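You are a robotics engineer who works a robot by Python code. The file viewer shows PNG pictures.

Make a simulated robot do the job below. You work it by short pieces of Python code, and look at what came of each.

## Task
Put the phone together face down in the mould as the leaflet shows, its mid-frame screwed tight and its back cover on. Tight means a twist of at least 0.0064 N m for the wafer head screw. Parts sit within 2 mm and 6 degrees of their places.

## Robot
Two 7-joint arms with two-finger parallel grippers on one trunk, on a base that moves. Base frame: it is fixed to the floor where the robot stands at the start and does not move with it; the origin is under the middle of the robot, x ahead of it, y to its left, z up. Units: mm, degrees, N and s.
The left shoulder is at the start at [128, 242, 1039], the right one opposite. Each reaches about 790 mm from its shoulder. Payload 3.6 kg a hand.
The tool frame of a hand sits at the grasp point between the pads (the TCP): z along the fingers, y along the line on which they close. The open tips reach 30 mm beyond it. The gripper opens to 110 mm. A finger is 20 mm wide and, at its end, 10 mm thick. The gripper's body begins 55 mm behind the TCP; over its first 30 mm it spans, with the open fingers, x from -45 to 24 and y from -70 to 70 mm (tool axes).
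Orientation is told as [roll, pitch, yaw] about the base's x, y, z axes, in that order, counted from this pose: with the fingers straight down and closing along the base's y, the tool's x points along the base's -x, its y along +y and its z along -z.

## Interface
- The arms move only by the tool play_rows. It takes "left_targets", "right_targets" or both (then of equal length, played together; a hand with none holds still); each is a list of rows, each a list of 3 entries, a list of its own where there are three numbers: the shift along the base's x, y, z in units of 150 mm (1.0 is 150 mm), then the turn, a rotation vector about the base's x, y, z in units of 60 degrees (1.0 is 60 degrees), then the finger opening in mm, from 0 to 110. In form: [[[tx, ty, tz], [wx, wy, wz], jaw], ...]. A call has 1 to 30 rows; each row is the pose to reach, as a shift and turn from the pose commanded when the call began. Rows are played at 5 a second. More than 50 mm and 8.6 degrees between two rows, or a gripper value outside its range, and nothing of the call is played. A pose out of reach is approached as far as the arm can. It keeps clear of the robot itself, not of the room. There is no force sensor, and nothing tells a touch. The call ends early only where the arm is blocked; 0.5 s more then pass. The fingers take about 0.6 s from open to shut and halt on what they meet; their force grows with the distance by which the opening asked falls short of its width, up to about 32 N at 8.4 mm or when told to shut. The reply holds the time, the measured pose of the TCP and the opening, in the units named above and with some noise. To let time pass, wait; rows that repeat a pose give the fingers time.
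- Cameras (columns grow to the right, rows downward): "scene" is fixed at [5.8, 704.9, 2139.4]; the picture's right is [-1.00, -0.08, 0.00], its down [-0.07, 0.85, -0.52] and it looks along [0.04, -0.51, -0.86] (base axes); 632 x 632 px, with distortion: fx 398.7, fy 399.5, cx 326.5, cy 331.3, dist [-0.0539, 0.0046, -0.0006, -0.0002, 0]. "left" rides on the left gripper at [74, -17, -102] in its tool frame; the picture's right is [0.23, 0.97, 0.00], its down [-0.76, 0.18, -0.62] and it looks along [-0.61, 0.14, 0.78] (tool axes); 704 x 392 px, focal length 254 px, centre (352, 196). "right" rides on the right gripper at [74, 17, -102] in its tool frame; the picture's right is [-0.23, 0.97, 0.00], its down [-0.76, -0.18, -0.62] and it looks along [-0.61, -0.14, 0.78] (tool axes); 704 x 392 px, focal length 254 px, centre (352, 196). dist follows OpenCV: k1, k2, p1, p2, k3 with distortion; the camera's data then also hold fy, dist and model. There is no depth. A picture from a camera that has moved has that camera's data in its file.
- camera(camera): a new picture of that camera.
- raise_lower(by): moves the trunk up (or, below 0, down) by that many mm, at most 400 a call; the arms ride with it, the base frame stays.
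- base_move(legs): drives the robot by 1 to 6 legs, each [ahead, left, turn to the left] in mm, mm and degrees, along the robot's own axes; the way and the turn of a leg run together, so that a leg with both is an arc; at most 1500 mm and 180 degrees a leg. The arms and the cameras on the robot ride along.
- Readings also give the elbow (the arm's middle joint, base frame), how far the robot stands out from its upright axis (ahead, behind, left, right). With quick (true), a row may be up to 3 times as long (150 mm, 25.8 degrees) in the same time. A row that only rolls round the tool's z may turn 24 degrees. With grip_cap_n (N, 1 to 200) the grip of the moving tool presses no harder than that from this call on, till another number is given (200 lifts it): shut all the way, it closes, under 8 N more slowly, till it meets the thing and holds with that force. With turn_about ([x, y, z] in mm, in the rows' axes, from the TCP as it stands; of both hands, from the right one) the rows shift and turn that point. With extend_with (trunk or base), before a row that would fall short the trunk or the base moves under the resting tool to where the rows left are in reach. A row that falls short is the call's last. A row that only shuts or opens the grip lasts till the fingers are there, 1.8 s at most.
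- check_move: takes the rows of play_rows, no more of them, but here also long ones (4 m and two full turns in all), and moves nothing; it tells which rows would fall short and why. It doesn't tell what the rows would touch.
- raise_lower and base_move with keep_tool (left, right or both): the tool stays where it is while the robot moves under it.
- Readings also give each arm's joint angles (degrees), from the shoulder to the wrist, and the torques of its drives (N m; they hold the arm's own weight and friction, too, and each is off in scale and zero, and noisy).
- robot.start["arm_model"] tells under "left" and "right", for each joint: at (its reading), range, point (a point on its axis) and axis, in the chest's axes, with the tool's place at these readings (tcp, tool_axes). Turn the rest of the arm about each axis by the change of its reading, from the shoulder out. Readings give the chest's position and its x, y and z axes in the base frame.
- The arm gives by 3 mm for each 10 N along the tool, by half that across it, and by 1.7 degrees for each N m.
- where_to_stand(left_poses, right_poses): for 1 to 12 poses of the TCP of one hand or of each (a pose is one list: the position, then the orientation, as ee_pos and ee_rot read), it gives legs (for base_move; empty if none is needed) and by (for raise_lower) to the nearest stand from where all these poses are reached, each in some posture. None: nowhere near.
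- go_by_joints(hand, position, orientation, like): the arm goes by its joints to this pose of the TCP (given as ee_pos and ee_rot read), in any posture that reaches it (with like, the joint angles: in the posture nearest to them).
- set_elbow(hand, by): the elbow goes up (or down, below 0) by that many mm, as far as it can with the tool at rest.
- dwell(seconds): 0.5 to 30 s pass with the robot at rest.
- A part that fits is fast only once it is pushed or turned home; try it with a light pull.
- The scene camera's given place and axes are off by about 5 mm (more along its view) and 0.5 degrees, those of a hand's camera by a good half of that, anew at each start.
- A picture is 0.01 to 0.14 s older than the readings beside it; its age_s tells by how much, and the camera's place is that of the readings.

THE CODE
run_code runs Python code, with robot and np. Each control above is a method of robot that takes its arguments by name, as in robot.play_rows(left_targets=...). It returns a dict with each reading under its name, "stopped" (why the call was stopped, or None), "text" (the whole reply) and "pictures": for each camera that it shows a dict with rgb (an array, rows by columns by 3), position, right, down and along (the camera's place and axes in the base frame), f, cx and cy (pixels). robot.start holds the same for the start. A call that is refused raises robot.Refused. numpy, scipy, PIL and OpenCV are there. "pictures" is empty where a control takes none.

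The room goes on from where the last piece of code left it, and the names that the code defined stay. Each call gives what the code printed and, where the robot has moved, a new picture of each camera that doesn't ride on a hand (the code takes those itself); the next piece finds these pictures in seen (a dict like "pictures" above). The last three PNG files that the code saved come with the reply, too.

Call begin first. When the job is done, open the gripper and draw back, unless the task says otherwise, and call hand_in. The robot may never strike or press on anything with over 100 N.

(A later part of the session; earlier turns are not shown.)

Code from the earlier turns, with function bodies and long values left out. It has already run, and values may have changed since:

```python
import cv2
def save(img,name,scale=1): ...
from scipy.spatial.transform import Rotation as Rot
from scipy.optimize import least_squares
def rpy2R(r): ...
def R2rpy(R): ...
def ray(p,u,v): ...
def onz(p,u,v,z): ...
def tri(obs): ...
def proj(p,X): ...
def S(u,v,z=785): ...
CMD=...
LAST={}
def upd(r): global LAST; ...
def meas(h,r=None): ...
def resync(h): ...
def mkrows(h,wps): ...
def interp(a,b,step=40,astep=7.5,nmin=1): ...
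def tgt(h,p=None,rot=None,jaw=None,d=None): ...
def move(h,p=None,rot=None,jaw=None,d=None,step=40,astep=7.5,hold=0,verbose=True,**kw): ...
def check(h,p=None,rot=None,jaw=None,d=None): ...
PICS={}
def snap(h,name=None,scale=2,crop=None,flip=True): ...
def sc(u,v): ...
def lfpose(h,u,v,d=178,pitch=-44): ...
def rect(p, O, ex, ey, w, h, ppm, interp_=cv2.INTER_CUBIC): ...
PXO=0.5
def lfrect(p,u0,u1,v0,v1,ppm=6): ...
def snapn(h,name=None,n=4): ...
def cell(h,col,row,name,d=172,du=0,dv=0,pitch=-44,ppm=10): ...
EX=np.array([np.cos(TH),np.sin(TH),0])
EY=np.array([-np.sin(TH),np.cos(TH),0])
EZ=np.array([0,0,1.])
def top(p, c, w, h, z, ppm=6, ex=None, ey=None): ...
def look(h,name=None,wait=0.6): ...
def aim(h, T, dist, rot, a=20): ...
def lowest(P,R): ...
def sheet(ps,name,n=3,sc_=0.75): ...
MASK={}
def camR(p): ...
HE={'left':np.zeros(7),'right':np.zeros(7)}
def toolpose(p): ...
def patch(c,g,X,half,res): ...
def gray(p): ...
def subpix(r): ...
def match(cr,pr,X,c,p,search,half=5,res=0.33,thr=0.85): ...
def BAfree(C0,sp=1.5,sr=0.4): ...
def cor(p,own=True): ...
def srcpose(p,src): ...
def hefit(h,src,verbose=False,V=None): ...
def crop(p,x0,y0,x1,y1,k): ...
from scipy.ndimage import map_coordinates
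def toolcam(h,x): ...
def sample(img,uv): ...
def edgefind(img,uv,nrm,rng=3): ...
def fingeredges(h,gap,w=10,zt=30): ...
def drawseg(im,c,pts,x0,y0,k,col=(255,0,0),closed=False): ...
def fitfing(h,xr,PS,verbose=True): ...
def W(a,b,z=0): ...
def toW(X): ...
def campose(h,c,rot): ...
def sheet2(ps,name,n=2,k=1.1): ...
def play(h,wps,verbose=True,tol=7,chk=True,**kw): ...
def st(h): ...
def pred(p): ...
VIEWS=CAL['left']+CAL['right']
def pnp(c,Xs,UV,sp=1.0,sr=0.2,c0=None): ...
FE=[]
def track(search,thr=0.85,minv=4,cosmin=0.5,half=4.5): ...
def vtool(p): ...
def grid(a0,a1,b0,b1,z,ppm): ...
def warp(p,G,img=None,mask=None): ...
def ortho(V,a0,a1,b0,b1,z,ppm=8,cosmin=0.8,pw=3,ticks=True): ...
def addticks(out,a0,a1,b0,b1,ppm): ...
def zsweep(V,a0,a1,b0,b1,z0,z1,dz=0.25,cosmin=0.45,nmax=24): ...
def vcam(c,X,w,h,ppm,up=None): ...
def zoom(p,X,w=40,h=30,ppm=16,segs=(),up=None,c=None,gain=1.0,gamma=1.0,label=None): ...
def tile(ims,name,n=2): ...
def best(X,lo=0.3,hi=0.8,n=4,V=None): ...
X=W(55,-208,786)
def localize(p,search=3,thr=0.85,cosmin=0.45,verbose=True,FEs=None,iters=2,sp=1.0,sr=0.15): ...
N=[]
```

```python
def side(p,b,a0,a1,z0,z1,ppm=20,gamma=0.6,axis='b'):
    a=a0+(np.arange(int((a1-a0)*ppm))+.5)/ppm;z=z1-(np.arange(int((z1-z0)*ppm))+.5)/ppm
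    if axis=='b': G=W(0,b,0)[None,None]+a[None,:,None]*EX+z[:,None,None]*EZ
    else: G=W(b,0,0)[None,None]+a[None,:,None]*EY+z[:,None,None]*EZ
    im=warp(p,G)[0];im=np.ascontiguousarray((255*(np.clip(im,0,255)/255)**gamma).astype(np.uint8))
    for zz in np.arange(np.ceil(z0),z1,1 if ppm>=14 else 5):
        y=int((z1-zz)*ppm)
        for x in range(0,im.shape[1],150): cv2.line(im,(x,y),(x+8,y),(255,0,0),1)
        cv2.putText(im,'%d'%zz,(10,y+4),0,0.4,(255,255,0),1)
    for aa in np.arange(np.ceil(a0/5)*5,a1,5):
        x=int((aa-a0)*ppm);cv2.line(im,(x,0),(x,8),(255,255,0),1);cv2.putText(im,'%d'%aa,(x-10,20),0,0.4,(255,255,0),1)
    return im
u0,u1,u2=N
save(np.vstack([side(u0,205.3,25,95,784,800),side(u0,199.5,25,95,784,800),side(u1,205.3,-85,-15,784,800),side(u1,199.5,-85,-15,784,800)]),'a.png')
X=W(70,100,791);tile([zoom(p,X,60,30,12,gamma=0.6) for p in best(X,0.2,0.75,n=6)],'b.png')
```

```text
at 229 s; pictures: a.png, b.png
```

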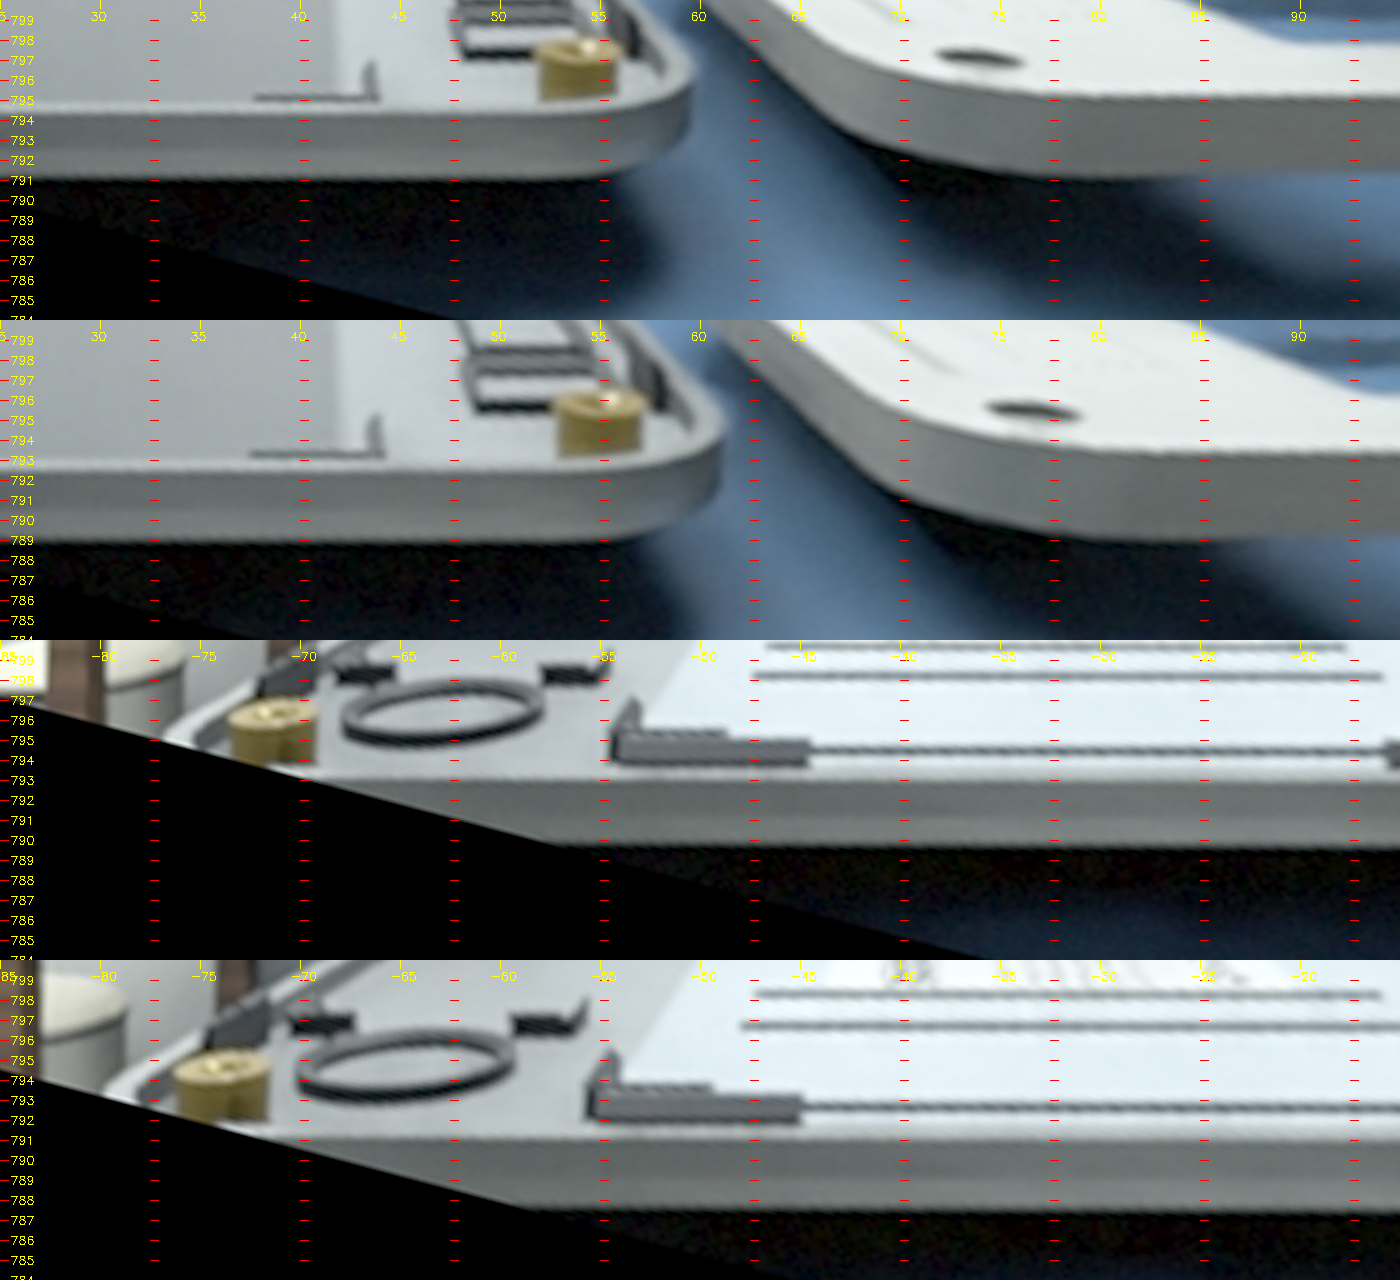

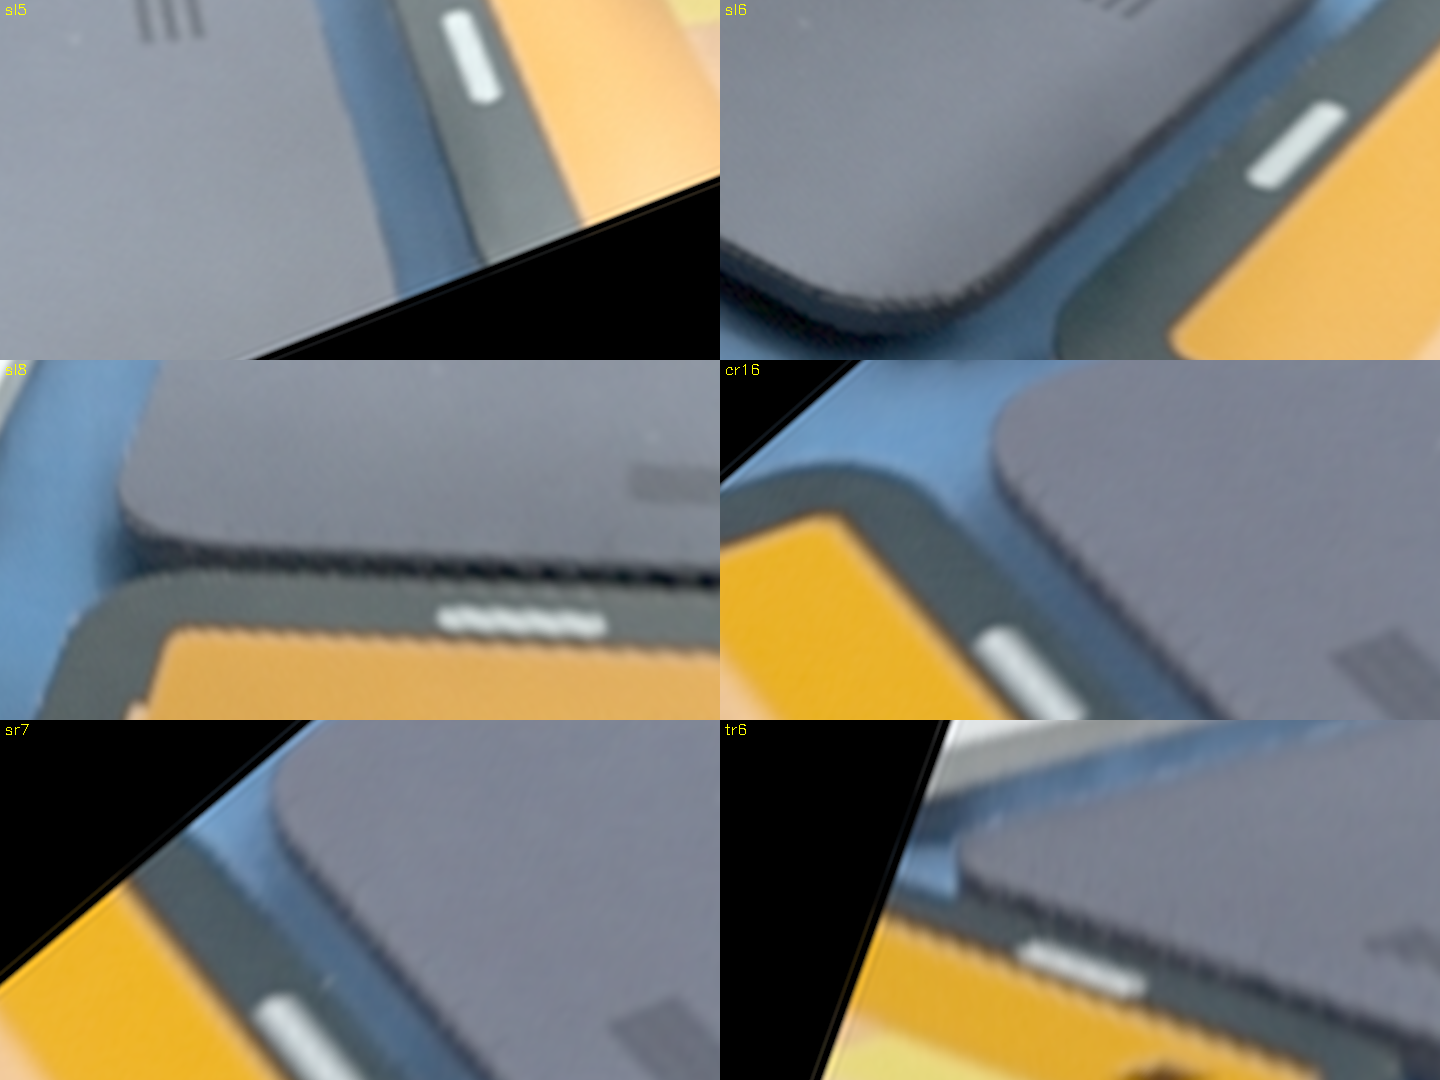

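```python
move('left',p=W(60,150,960),rot=[0,-30,-60])
move('left',p=W(0,100,920),rot=[0,0,9.8])
print(LAST['left_elbow'])
move('left',p=W(-10,86,850),jaw=80)
def setmask(p):
    # mask of the gripper for the present opening
    h=p['hand'];c=toolcam(h,HE[h]);m=np.full((392,704),255,np.uint8);g=p['gap']/2
    body={'left':[(160,498),(215,438),(260,390),(350,400),(438,427),(897,502),(1064,520),(1150,660),(1215,784),(0,784),(0,775),(205,570)],'right':[(303,570),(333,520),(495,502),(962,429),(1050,405),(1127,402),(1173,450),(1188,535),(1183,565),(1372,784),(183,784),(258,650)]}[h]
    cv2.fillPoly(m,[(np.array(body)/2).round().astype(np.int32)],0)
    for sg in(-1,1):
        for (z0,z1,t) in[(30,5,10),(8,-60,17)]:
            P=np.array([[x,sg*(g+y),z] for x in(-10,10) for y in(0,t) for z in(z0,z1)],float)
            cv2.fillConvexPoly(m,cv2.convexHull(proj(c,P).round().astype(np.int32)),0)
    m=cv2.erode(m,np.ones((3,3),np.uint8));m[:1]=0;m[:,:1]=0;m[:,-1:]=0;p['mask']=m
_cor=cor
def cor(p,own=True):
    c=_cor(p,own);c['mask']=p.get('mask',MASK[p['hand']]);return c
def patch(c,g,X,half,res):
    n=int(round(half/res));a=np.arange(-n,n+1)*res
    G=np.array(X)[None,None]+a[None,:,None]*np.array([1.,0,0])+a[:,None,None]*np.array([0,1.,0])
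    if (np.array(X)-c['position'])@c['along']<30: return None,None
    uv=(proj(c,G)-PXO).astype(np.float32)
    return cv2.remap(g,uv[...,0],uv[...,1],cv2.INTER_CUBIC),cv2.remap(c['mask'],uv[...,0],uv[...,1],cv2.INTER_NEAREST)
def tipW(p):
    t,R=vtool(p);return toW(t+R@[0,0,30]),R2rpy(R)-[0,0,9.8]
def see(h,name=None,wait=0.5,verbose=True,**kw):
    p=look(h,name,wait);setmask(p);localize(p,verbose=False,**kw)
    if verbose:
        t,r=tipW(p);l=p.get('loc')
        print('see tip',t,'rpy',r,'| read',toW(p['tcp']+rpy2R(p['rpy'])@[0,0,30]),'gap',p['gap'],'| n',l and l[0],l and 'e %.2f'%l[1],l and l[3][3:])
    return p
p=see('left')
for d in [[0.3,0,0]]*4+[[-0.3,0,0]]*4+[[0,0.3,0]]*3+[[0,-0.3,0]]*3+[[0,0,-0.3]]*3+[[0,0,0.3]]*3:
    move('left',d=d[0]*EX+d[1]*EY+d[2]*EZ,verbose=False);print(toW(CMD['left'][0]),end=' ');p=see('left')
save(np.where(p['mask'][...,None]>0,p['rgb'],p['rgb']//2),'a.png',2)
```

```text
left t 230.7 W [ 58.44 150.35 960.9 ] err [-1.59  0.08  0.9 ] rot [0.3, -30.5, -59.7] gap 110.1 q [82.1, 52.1, -70.5, 110.8, 111.5, -81.3, 8.9]
left t 233.2 W [ -1.13  98.02 922.  ] err [-0.78 -2.14  2.  ] rot [0.2, -0.4, 9.9] gap 110.1 q [101.2, 32.5, -97.0, 111.4, 118.8, -100.7, 110.1]
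[418.4, 453.8, 1145.0]
left t 234.1 W [-11.49  86.82 852.1 ] err [-1.61  0.56  2.1 ] rot [0.2, -0.3, 9.9] gap 80.0 q [92.5, 29.7, -99.8, 109.3, 107.0, -95.3, 110.0]
see tip [-10.02  86.68 821.63] rpy [ 0.13 -0.36  0.06] | read [ -9.34  87.85 821.7 ] gap 80.0 | n 88 e 0.15 [0.04 0.05 0.06]
[ -9.7  86.  850. ] see tip [ -9.98  86.74 821.63] rpy [ 0.13 -0.36  0.06] | read [ -9.32  88.   821.7 ] gap 80.0 | n 87 e 0.15 [0.04 0.05 0.06]
[ -9.4  86.  850. ] see tip [ -9.98  86.73 821.65] rpy [ 0.13 -0.35  0.07] | read [ -9.32  88.   821.7 ] gap 80.0 | n 86 e 0.15 [0.04 0.05 0.06]
[ -9.1  86.  850. ] see tip [ -9.58  85.67 821.13] rpy [ 0.12 -0.34  0.06] | read [-10.34  85.03 821.8 ] gap 80.0 | n 85 e 0.14 [0.03 0.05 0.06]
[ -8.8  86.  850. ] see tip [ -9.58  85.71 821.15] rpy [ 0.13 -0.36  0.06] | read [-10.34  85.03 821.8 ] gap 80.0 | n 85 e 0.13 [0.03 0.05 0.06]
[ -9.1  86.  850. ] see tip [ -9.58  85.71 821.16] rpy [ 0.13 -0.36  0.06] | read [-10.34  85.03 821.8 ] gap 80.0 | n 84 e 0.12 [0.03 0.05 0.06]
[ -9.4  86.  850. ] see tip [ -9.6   85.7  821.16] rpy [ 0.13 -0.36  0.06] | read [-10.34  85.03 821.8 ] gap 80.0 | n 83 e 0.14 [0.04 0.05 0.06]
[ -9.7  86.  850. ] see tip [-10.13  85.77 821.66] rpy [ 0.13 -0.38  0.05] | read [-10.5   85.87 822.  ] gap 80.0 | n 86 e 0.14 [0.04 0.05 0.06]
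[-10.  86. 850.] see tip [-10.64  85.87 821.12] rpy [ 0.12 -0.34  0.06] | read [-10.99  85.96 821.5 ] gap 80.0 | n 83 e 0.14 [0.04 0.05 0.06]
[-10.   86.3 850. ] see tip [-10.6   85.88 821.13] rpy [ 0.11 -0.34  0.06] | read [-10.99  85.96 821.5 ] gap 80.0 | n 86 e 0.14 [0.04 0.05 0.06]
[-10.   86.6 850. ] see tip [-11.07  86.94 820.62] rpy [ 0.13 -0.36  0.05] | read [-10.92  86.96 822.2 ] gap 80.0 | n 87 e 0.15 [0.04 0.05 0.06]
[-10.   86.9 850. ] see tip [-10.56  86.9  821.12] rpy [ 0.12 -0.35  0.05] | read [-10.43  86.87 822.7 ] gap 80.0 | n 87 e 0.15 [0.03 0.05 0.06]
[-10.   86.6 850. ] see tip [-10.59  86.89 821.1 ] rpy [ 0.12 -0.34  0.05] | read [-10.53  86.89 822.7 ] gap 80.0 | n 86 e 0.14 [0.04 0.05 0.06]
[-10.   86.3 850. ] see tip [ -9.66  85.84 821.15] rpy [ 0.14 -0.39  0.05] | read [-10.01  85.79 821.1 ] gap 80.0 | n 87 e 0.15 [0.04 0.05 0.06]
[-10.  86. 850.] see tip [ -9.68  85.85 821.11] rpy [ 0.13 -0.38  0.05] | read [-10.11  85.8  821.1 ] gap 80.0 | n 89 e 0.16 [0.04 0.05 0.06]
[-10.   86.  849.7] see tip [ -9.66  85.86 821.13] rpy [ 0.13 -0.37  0.05] | read [-10.11  85.8  821.1 ] gap 80.0 | n 86 e 0.15 [0.03 0.05 0.06]
[-10.   86.  849.4] see tip [-10.21  85.94 820.58] rpy [ 0.13 -0.37  0.05] | read [-10.6   85.89 820.5 ] gap 80.0 | n 81 e 0.14 [0.04 0.05 0.06]
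[-10.   86.  849.1] see tip [-10.73  86.01 820.09] rpy [ 0.13 -0.37  0.06] | read [-11.05  87.39 819.9 ] gap 80.0 | n 84 e 0.18 [0.04 0.05 0.06]
[-10.   86.  849.4] see tip [-10.18  85.96 820.65] rpy [ 0.12 -0.35  0.06] | read [-10.54  87.4  820.5 ] gap 80.0 | n 84 e 0.15 [0.04 0.05 0.06]
[-10.   86.  849.7] see tip [-10.24  85.97 820.59] rpy [ 0.12 -0.37  0.05] | read [-10.56  87.3  820.5 ] gap 80.0 | n 82 e 0.14 [0.03 0.05 0.06]
[-10.  86. 850.] see tip [-10.23  85.99 820.6 ] rpy [ 0.12 -0.37  0.05] | read [-10.56  87.3  820.5 ] gap 80.0 | n 81 e 0.16 [0.04 0.05 0.06]
at 252 s; pictures: scene, a.png
```

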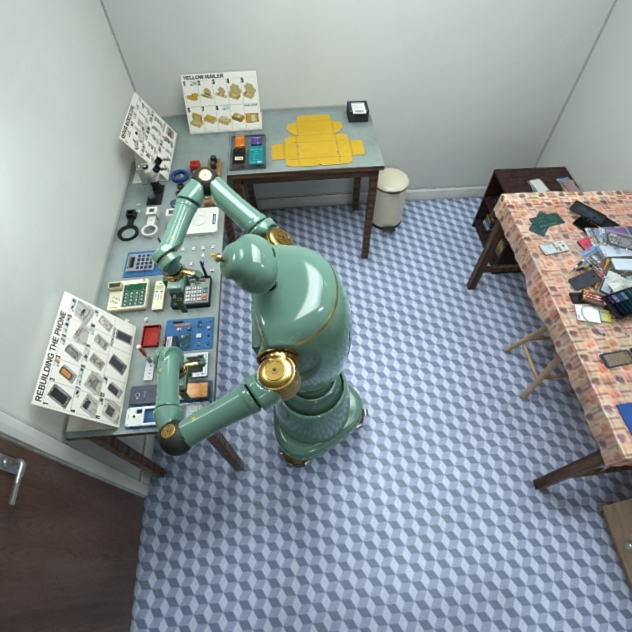

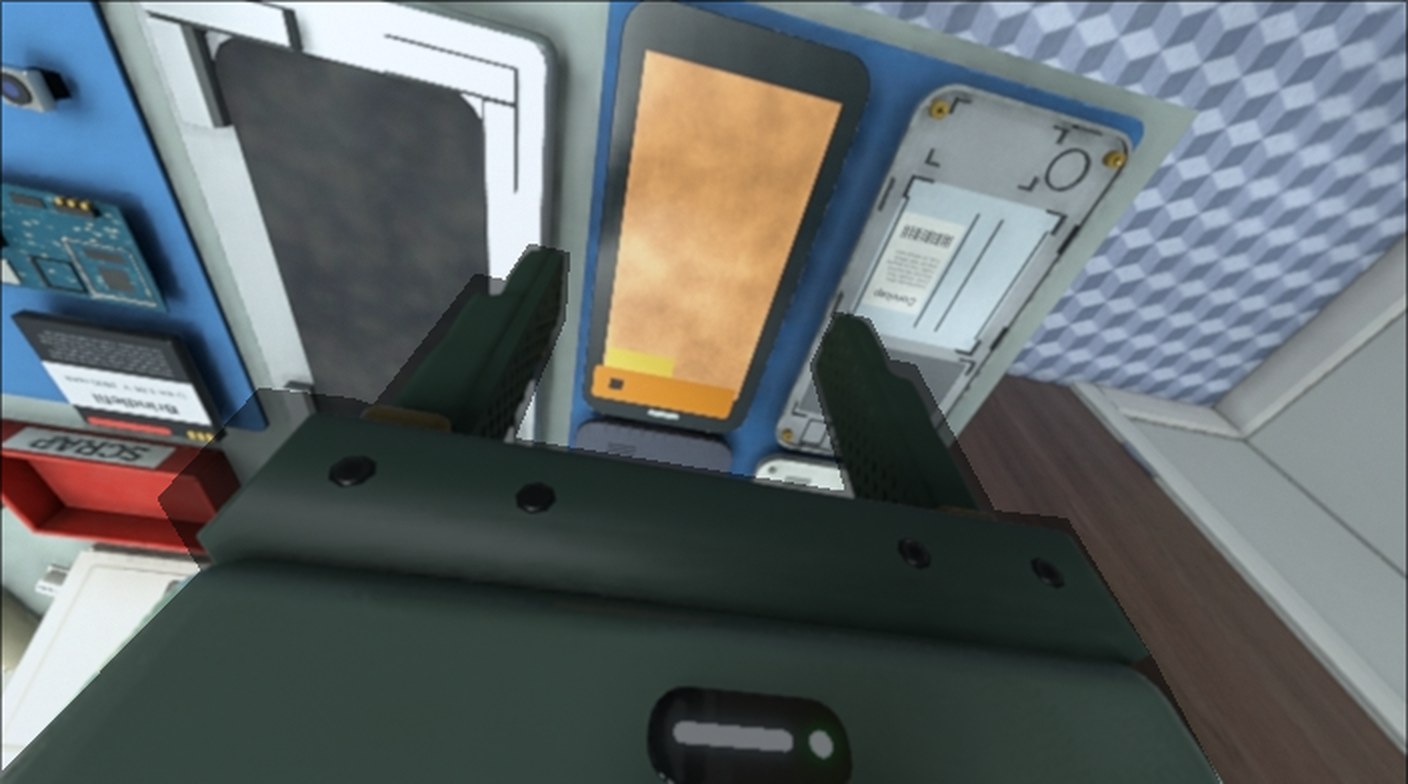

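```python
WL=190.
def wrist_shift(h,dW,**kw):
    # shift the finger tips sideways by dW=(da,db) by turning about the wrist centre
    P,R,j=CMD[h];wc=P-R[:,2]*WL;d=dW[0]*EX+dW[1]*EY
    G=Rot.from_rotvec(np.cross(R[:,2],d)/(WL+30)).as_matrix()
    return play(h,[(wc+G@(P-wc),G@R,j)],verbose=False,chk=False,**kw)
for d in [[0.2,0]]*7+[[-0.2,0]]*10+[[0,0.2]]*6+[[0,-0.2]]*8:
    wrist_shift('left',d);print(toW(CMD['left'][0]+30*CMD['left'][1][:,2]),end=' ');p=see('left',verbose=False);print(*tipW(p),p['q'])
```

```text
[ -9.8  86.  820. ] [-10.22  85.99 820.6 ] [ 0.12 -0.36  0.06] [ 92.4  29.6 -99.8 109.2 106.8 -95.2 110. ]
[ -9.6  86.  820. ] [-10.22  85.99 820.6 ] [ 0.12 -0.36  0.06] [ 92.4  29.6 -99.8 109.2 106.8 -95.2 110. ]
[ -9.4  86.  820. ] [ -9.74  85.93 821.12] [ 0.12 -0.36  0.05] [ 92.4  29.6 -99.8 109.2 106.9 -95.2 109.9]
[ -9.2  86.  820. ] [ -9.29  85.85 820.59] [ 0.13 -0.36  0.05] [ 92.4  29.5 -99.8 109.  106.9 -95.2 109.8]
[ -9.  86. 820.] [ -8.84  85.8  821.14] [ 0.09 -0.84  0.05] [ 92.4  29.6 -99.8 109.4 106.4 -95.1 110.1]
[ -8.8  86.  820. ] [ -8.82  85.82 821.11] [ 0.09 -0.83  0.05] [ 92.4  29.6 -99.8 109.4 106.4 -95.1 110.1]
[ -8.6  86.  820. ] [ -8.84  85.81 821.1 ] [ 0.09 -0.85  0.04] [ 92.4  29.6 -99.8 109.4 106.4 -95.1 110.1]
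[ -8.8  86.  820. ] [ -8.84  85.81 821.09] [ 0.09 -0.84  0.04] [ 92.4  29.6 -99.8 109.4 106.4 -95.1 110.1]
[ -9.  86. 820.] [ -8.84  85.81 821.09] [ 0.08 -0.84  0.05] [ 92.4  29.6 -99.8 109.4 106.4 -95.1 110.1]
[ -9.2  86.  820. ] [ -8.84  85.81 821.09] [ 0.08 -0.84  0.04] [ 92.4  29.6 -99.8 109.4 106.4 -95.1 110.1]
[ -9.4  86.  820. ] [ -8.83  85.81 821.1 ] [ 0.09 -0.84  0.05] [ 92.4  29.6 -99.8 109.4 106.4 -95.1 110.1]
[ -9.6  86.  820. ] [ -9.74  86.9  821.09] [ 0.09 -0.84  0.05] [ 92.4  29.9 -99.9 109.7 106.3 -95.1 110.2]
[ -9.8  86.  820. ] [-10.34  85.9  821.66] [ 0.13 -0.29  0.05] [ 92.5  29.6 -99.8 109.3 107.1 -95.2 110. ]
[-10.  86. 820.] [-10.35  85.92 821.63] [ 0.13 -0.28  0.05] [ 92.5  29.6 -99.8 109.3 107.1 -95.2 110. ]
[-10.2  86.  820. ] [-10.35  85.94 821.64] [ 0.13 -0.27  0.05] [ 92.5  29.6 -99.8 109.3 107.1 -95.2 110. ]
[-10.4  86.  820. ] [-10.35  85.94 821.62] [ 0.12 -0.28  0.05] [ 92.5  29.6 -99.8 109.3 107.1 -95.2 110. ]
[-10.6  86.  820. ] [-11.38  86.03 821.65] [ 0.13 -0.3   0.05] [ 92.5  29.7 -99.9 109.5 107.  -95.2 110.2]
[-10.6  86.2 820. ] [-11.37  86.01 821.63] [ 0.13 -0.3   0.05] [ 92.5  29.7 -99.9 109.5 107.  -95.2 110.2]
[-10.6  86.4 820. ] [-10.86  85.9  822.2 ] [ 0.13 -0.27  0.06] [ 92.6  29.6 -99.8 109.4 107.1 -95.3 110.1]
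[-10.6  86.6 820. ] [-10.91  85.9  822.16] [ 0.14 -0.29  0.06] [ 92.6  29.6 -99.8 109.4 107.1 -95.3 110.1]
[-10.6  86.8 820. ] [-10.89  87.08 822.12] [ 0.14 -0.32  0.04] [ 92.6  29.8 -99.8 109.5 107.1 -95.3 110. ]
[-10.6  87.  820. ] [-10.85  86.95 822.18] [ 0.14 -0.31  0.04] [ 92.6  29.8 -99.8 109.5 107.1 -95.3 110. ]
[-10.6  87.2 820. ] [-10.83  87.38 821.16] [ 0.14 -0.3   0.06] [ 92.5  29.9 -99.9 109.5 107.  -95.2 109.9]
[-10.6  87.  820. ] [-10.8   87.39 821.18] [ 0.13 -0.29  0.05] [ 92.5  29.9 -99.9 109.5 107.  -95.2 109.9]
[-10.6  86.8 820. ] [-10.32  87.34 820.66] [ 0.13 -0.28  0.05] [ 92.4  29.8 -99.9 109.3 106.9 -95.1 109.8]
[-10.6  86.6 820. ] [-10.47  86.29 820.64] [ 0.13 -0.32  0.04] [ 92.4  29.7 -99.9 109.3 106.9 -95.1 109.9]
[-10.6  86.4 820. ] [-10.47  86.36 820.64] [ 0.13 -0.29  0.05] [ 92.4  29.7 -99.9 109.3 106.9 -95.1 109.9]
[-10.6  86.2 820. ] [-10.48  86.34 820.64] [ 0.13 -0.31  0.04] [ 92.4  29.7 -99.9 109.3 106.9 -95.1 109.9]
[-10.6  86.  820. ] [-10.49  86.32 820.64] [ 0.13 -0.3   0.04] [ 92.4  29.7 -99.9 109.3 106.9 -95.1 109.9]
[-10.6  85.8 820. ] [-11.11  85.36 821.18] [ 0.15 -0.31  0.06] [ 92.5  29.5 -99.9 109.4 107.  -95.2 110.2]
[-10.6  85.6 820. ] [-10.59  85.32 820.66] [ 0.13 -0.26  0.06] [ 92.4  29.5 -99.9 109.2 106.9 -95.1 110. ]
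at 280 s; pictures: scene
```

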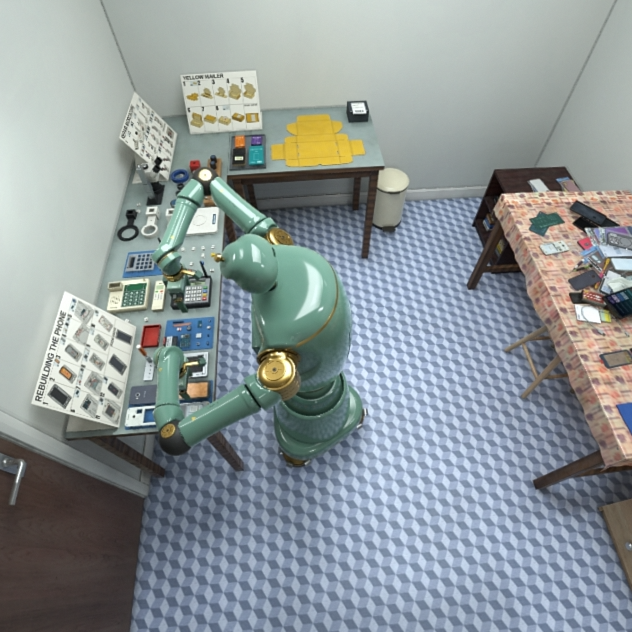

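```python
move('left',p=W(-10,86,850),rot=[0,0,9.8],verbose=False)
def tipB(p):
    t,R=vtool(p);return t+R@[0,0,30]
def rep(h,tag=''):
    p=see(h,verbose=False,iters=1);c=CMD[h][0]+30*CMD[h][1][:,2]
    print(tag,'cmd',c,'got-cmd',tipB(p)-c,'rpy',tipW(p)[1],'read-got',p['tcp']+rpy2R(p['rpy'])@[0,0,30]-tipB(p));return p
for i in range(5):
    move('left',d=[0,0,3],verbose=False);rep('left','up')
    move('left',d=[0,0,-3],verbose=False);rep('left','dn')
for i in range(3):
    move('left',d=[0,0,3],step=0.3,verbose=False);rep('left','slow up')
    move('left',d=[0,0,-3],step=0.3,verbose=False);rep('left','slow dn')
for i in range(3):
    move('left',hold=3,verbose=False);rep('left','hold')
```

```text
up cmd [545.51 183.04 823.  ] got-cmd [ 0.11 -0.2   0.8 ] rpy [ 0.13 -0.3   0.04] read-got [-0.73 -0.22  1.5 ]
dn cmd [545.51 183.04 820.  ] got-cmd [ 0.43 -0.26  0.63] rpy [ 0.12 -0.25  0.05] read-got [ 0.14 -0.26  0.57]
up cmd [545.51 183.04 823.  ] got-cmd [-0.48 -0.34  0.82] rpy [ 0.12 -0.26  0.06] read-got [-0.64 -0.38  0.48]
dn cmd [545.51 183.04 820.  ] got-cmd [-0.2  -0.4   0.61] rpy [ 0.13 -0.31  0.04] read-got [-0.83  0.18  0.79]
up cmd [545.51 183.04 823.  ] got-cmd [-0.46 -0.39  0.63] rpy [ 0.12 -0.3   0.05] read-got [-0.57 -0.24  0.77]
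dn cmd [545.51 183.04 820.  ] got-cmd [-0.79  0.56  0.43] rpy [ 0.13 -0.32  0.05] read-got [ 0.02 -0.18  0.17]
up cmd [545.51 183.04 823.  ] got-cmd [-0.97  0.55  0.43] rpy [ 0.15 -0.32  0.06] read-got [ 0.65  0.13 -0.63]
dn cmd [545.51 183.04 820.  ] got-cmd [-0.47  0.57  0.93] rpy [ 0.14 -0.28  0.05] read-got [0.14 0.01 1.27]
up cmd [545.51 183.04 823.  ] got-cmd [-0.05  0.66  0.44] rpy [ 0.13 -0.28  0.05] read-got [-1.17  0.02 -0.34]
dn cmd [545.51 183.04 820.  ] got-cmd [ 0.15 -0.2   0.38] rpy [ 0.12 -0.29  0.05] read-got [-0.32  0.09 -0.08]
slow up cmd [545.51 183.04 823.  ] got-cmd [-0.15 -1.2   1.36] rpy [ 0.14 -0.28  0.06] read-got [-0.52  0.89  0.24]
slow dn cmd [545.51 183.04 820.  ] got-cmd [-1.17  0.7   1.56] rpy [ 0.12 -0.29  0.06] read-got [-1.35 -0.42  0.34]
slow up cmd [545.51 183.04 823.  ] got-cmd [-0.59  0.25  0.77] rpy [ 0.14 -0.3   0.06] read-got [-0.08  0.64  1.03]
slow dn cmd [545.51 183.04 820.  ] got-cmd [-0.61  0.12  1.19] rpy [ 0.13 -0.29  0.06] read-got [ 0.98 -0.35 -0.39]
slow up cmd [545.51 183.04 823.  ] got-cmd [-0.6   0.09  0.91] rpy [ 0.15 -0.29  0.06] read-got [ 0.08  0.19 -0.51]
slow dn cmd [545.51 183.04 820.  ] got-cmd [-0.54  0.2   0.9 ] rpy [ 0.13 -0.3   0.05] read-got [-0.28 -0.62  0.4 ]
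hold cmd [545.51 183.04 820.  ] got-cmd [-0.5   0.22  0.93] rpy [ 0.13 -0.3   0.05] read-got [-0.33 -0.64  0.37]
hold cmd [545.51 183.04 820.  ] got-cmd [-0.5   0.21  0.92] rpy [ 0.13 -0.3   0.05] read-got [-0.33 -0.63  0.38]
hold cmd [545.51 183.04 820.  ] got-cmd [-0.51  0.21  0.92] rpy [ 0.13 -0.31  0.05] read-got [-0.31 -0.63  0.38]
at 312 s; pictures: scene
```

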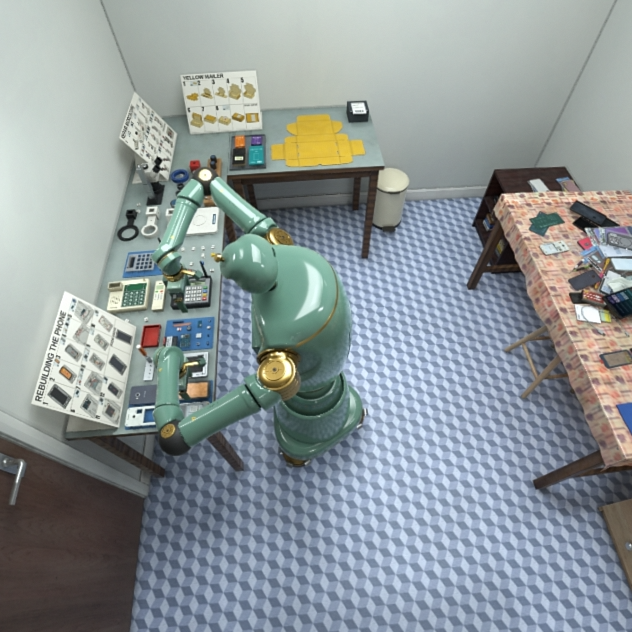

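```python
def orthof(V,a0,a1,b0,b1,z,ppm=8,cosmin=0.7,pw=2):
    G=grid(a0,a1,b0,b1,z,ppm);acc=0;ws=1e-9
    for p in V:
        im,m,dens,cv_=warp(p,G)
        if not m.any(): continue
        mm=cv2.GaussianBlur(cv2.erode((m*(cv_>cosmin)).astype(np.uint8),np.ones((9,9),np.uint8)).astype(np.float32),(0,0),2)**2*m
        w=(mm*dens**pw*np.clip(cv_-cosmin,0,1)**2)[...,None];acc=acc+im*w;ws=ws+w
    return (acc/ws).astype(np.float32)
def fitrect(V,ca,cb,L,Wd,z,yaw=0,rng=1.2,frac=0.75,cosmin=0.7,show=None,sides='TBLR',ppm=10):
    # rectangle with length L along a and width Wd along b
    m=4+abs(np.radians(yaw))*max(L,Wd)/2;a0,a1,b0,b1=ca-L/2-m,ca+L/2+m,cb-Wd/2-m,cb+Wd/2+m
    O=orthof(V,a0,a1,b0,b1,z,ppm,cosmin);Og=cv2.GaussianBlur(O,(0,0),1.5)
    x=np.array([ca,cb,L,Wd,yaw],float)
    def geo(x,sd,t):
        th=np.radians(x[4]);u=np.array([np.cos(th),np.sin(th)]);v=np.array([-u[1],u[0]])
        n={'T':u,'B':-u,'L':v,'R':-v}[sd];tt=v*x[3] if sd in'TB' else u*x[2]
        return x[:2]+n*(x[2] if sd in'TB' else x[3])/2+np.outer(t,tt)/2,n
    for it in range(2):
        D=[]
        for sd in sides:
            ln=x[3] if sd in'TB' else x[2];t=np.linspace(-frac,frac,max(4,int(ln*frac)))
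            P,n=geo(x,sd,t);s_=np.arange(-rng,rng+.01,0.05);Q=P[:,None]+s_[None,:,None]*n
            I=np.stack([map_coordinates(Og[...,k],[(a1-Q[...,0])*ppm-.5,(b1-Q[...,1])*ppm-.5],order=1) for k in range(3)],-1)
            g=np.linalg.norm(I[:,4:]-I[:,:-4],axis=-1);sm=(s_[4:]+s_[:-4])/2;i=g.argmax(1)
            for k in range(len(t)):
                if 0<i[k]<len(sm)-1 and g[k,i[k]]>0.8: D.append((sd,t[k],P[k]+sm[i[k]]*n))
        def res(y):
            r=[]
            for sd,t,q in D:
                P,n=geo(y,sd,[t]);r.append((q-P[0])@n/0.08)
            return np.r_[r,(y[2:4]-[L,Wd])/3,(y[4]-yaw)/3,(y[:2]-[ca,cb])/10]
        o=least_squares(res,x,loss='cauchy');x=o.x
    if show is not None:
        k=show/ppm;im=np.clip(cv2.resize(O,None,fx=k,fy=k,interpolation=cv2.INTER_CUBIC),0,255).astype(np.uint8)
        for sd in 'TBLR':
            P,_=geo(x,sd,[-1,-0.6,0.6,1]);q=np.stack([(b1-P[:,1])*show-.5,(a1-P[:,0])*show-.5],1)
            cv2.polylines(im,[(q[:2]*16).astype(np.int32),(q[2:]*16).astype(np.int32)],False,(255,0,0),1,cv2.LINE_AA,4)
        return x,im
    return x,np.median(np.abs(o.fun[:-5]))*0.08
GEO={}
for n,a in dict(pad=(24.5,-18.5,143,69,792.95),mould=(24,-18.5,176,102,792.75),disp=(-9.3,85.7,143,69.5,791.75),chas=(-9.3,170,143.5,70,792.8),mid=(141.5,170.5,143.5,71,793.75),cover=(141,86.5,144,72,790.65)).items():
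    x,e=fitrect(VIEWS,*a,rng=2,cosmin=0.6,ppm=6);GEO[n]=np.r_[x,a[4]];print(n,x,round(e,3))
x,e=fitrect(VIEWS,123.7,170.8,54,52,793.75,rng=1.5,cosmin=0.6);print('midwin',x,e)
save(np.hstack([ortho(VIEWS,65,115,-70,-20,797,14,cosmin=0.7),ortho(VIEWS,65,115,-15,35,797,14,cosmin=0.7)]),'a.png')
print(zsweep(VIEWS,70,78,14,28,792,800,0.5),zsweep(VIEWS,-28,-20,14,28,792,800,0.5))
```

```text
pad [ 24.1  -18.81 143.46  69.45   0.22] 0.049
mould [ 23.9  -18.78 175.82 102.25   0.24] 0.042
disp [ -9.6   86.   143.6   69.36   0.18] 0.053
chas [ -9.67 169.69 144.14  70.26   0.3 ] 0.048
mid [141.98 170.25 144.33  70.31   0.18] 0.047
cover [142.17  86.64 145.63  71.81   0.26] 0.051
midwin [122.95 170.32  54.06  52.27   0.25] 0.057906245787335796
(796.0, 0.84, 24) (795.25, 0.64, 24)
at 312 s; pictures: a.png
```

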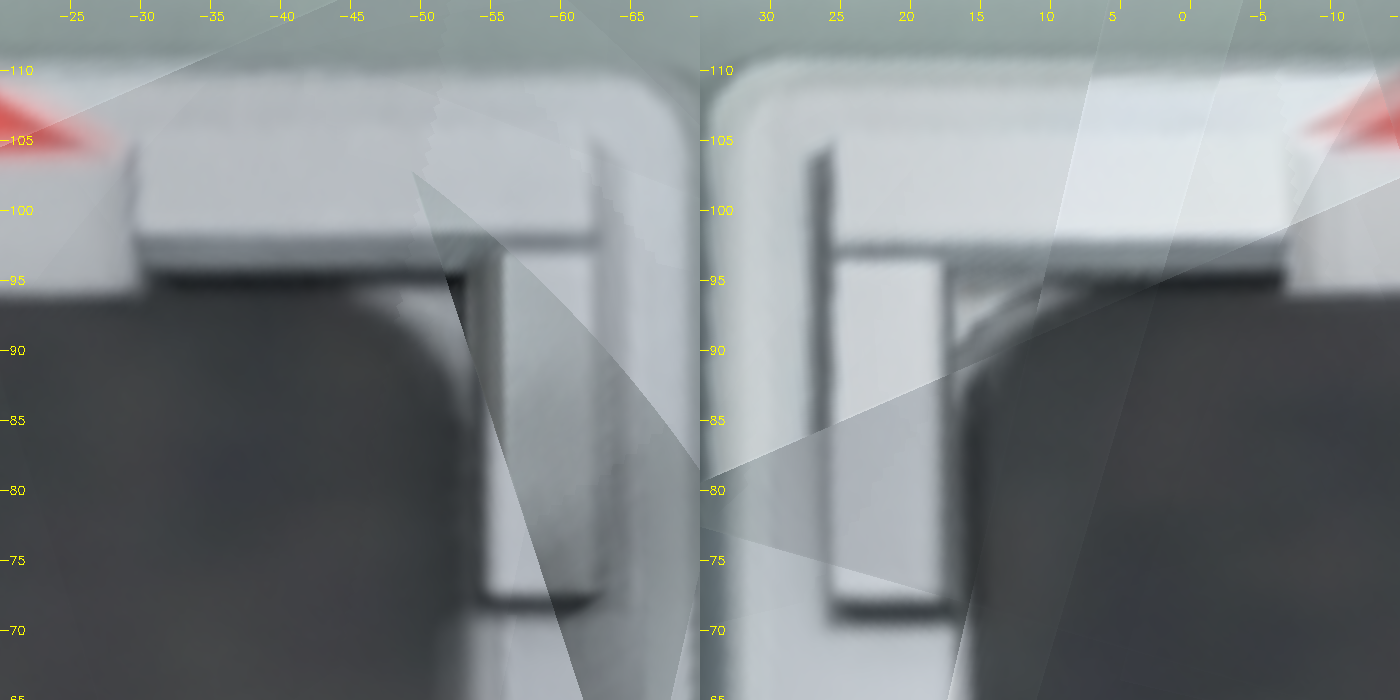

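```python
ORG=W(24.05,-18.8,0).copy();oldW=W
oldc={n:oldW(g[0],g[1],g[5]) for n,g in GEO.items()}
YAW=10.03;TH=np.radians(YAW);EX=np.array([np.cos(TH),np.sin(TH),0]);EY=np.array([-np.sin(TH),np.cos(TH),0])
def cvt(a,b): 
    t=np.radians(9.8);X=np.array([570+a*np.cos(t)-b*np.sin(t),100+a*np.sin(t)+b*np.cos(t),0]);return toW(X)[:2]
def W(a,b,z=0): return ORG+a*EX+b*EY+z*EZ
def toW(X): 
    e=np.asarray(X,float)-ORG;return np.stack([e@EX,e@EY,e[...,2]],-1)
def tipW(p):
    t,R=vtool(p);return toW(t+R@[0,0,30]),R2rpy(R)-[0,0,YAW]
for n in GEO: GEO[n][:2]=toW(oldc[n])[:2];GEO[n][4]-=0.23;print(n,GEO[n])
sm=dict(batt=(89,-125.5,54,51.5,794.85),board=(31.5,-129.5,39,60,790.55),sim=(61.3,-184.7,15.3,12.5,790.45),spk=(22,-185.6,15,17.5,793.27),rcam=(-20.2,-108.8,10.3,10.3,793.0),shield=(-20.3,-147.7,20,18,791.25),sub=(-20,-200.8,16,33,790.6),ear=(-58.3,-109,6,12.5,792.7),fcam=(-58.2,-145,6.5,6.5,792.5),jack=(-58.2,-181.3,12,8.3,794.2))
ims=[]
for n,(a,b,L,Wd,z) in sm.items():
    ca,cb=cvt(a,b);x,im=fitrect(VIEWS,ca,cb,L,Wd,z,show=min(24,380/(max(L,Wd)+8)),cosmin=0.75);GEO[n]=np.r_[x,z];print(n,GEO[n])
    o=np.zeros((380,380,3),np.uint8);o[:im.shape[0],:im.shape[1]]=im[:380,:380];ims.append(o)
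tile(ims,'a.png',4)
ims=[]
for n in ['fcam','rcam','ear','jack']:
    X=W(*GEO[n][[0,1,5]]);ims+=[zoom(p,X,20,20,19,gamma=0.6) for p in best(X,0.3,0.85,n=4)]
tile(ims,'b.png',4)
X=W(*cvt(32,-132),791.5);tile([zoom(p,X,70,45,11,gamma=0.7) for p in best(X,0.3,0.85,n=6)],'c.png')
```

```text
pad [  0.05  -0.01 143.46  69.45  -0.01 792.95]
mould [ -0.15   0.02 175.82 102.25   0.01 792.75]
disp [-33.23 104.93 143.6   69.36  -0.05 791.75]
chas [-32.96 188.62 144.14  70.26   0.07 792.8 ]
mid [118.69 188.57 144.33  70.31  -0.05 793.75]
cover [118.55 104.96 145.63  71.81   0.03 790.65]
batt [  63.92 -106.76   53.5    51.52    0.36  794.85]
board [   7.07 -110.99   39.33   60.11    0.08  790.55]
sim [  36.92 -166.55   15.41   12.53    0.18  790.45]
spk [  -3.17 -166.77   16.18   17.48    0.13  793.27]
rcam [-44.8  -89.86  10.    10.05  -0.26 793.  ]
shield [ -44.94 -128.74   20.04   17.91    0.17  791.25]
sub [ -44.76 -182.69   15.2    33.72   -0.56  790.6 ]
ear [-82.74 -89.84   6.65  13.38   0.12 792.7 ]
fcam [ -83.14 -126.14    7.      6.76    1.9   792.5 ]
jack [ -82.94 -161.75   12.17    8.12    0.47  794.2 ]
at 312 s; pictures: a.png, b.png, c.png
```

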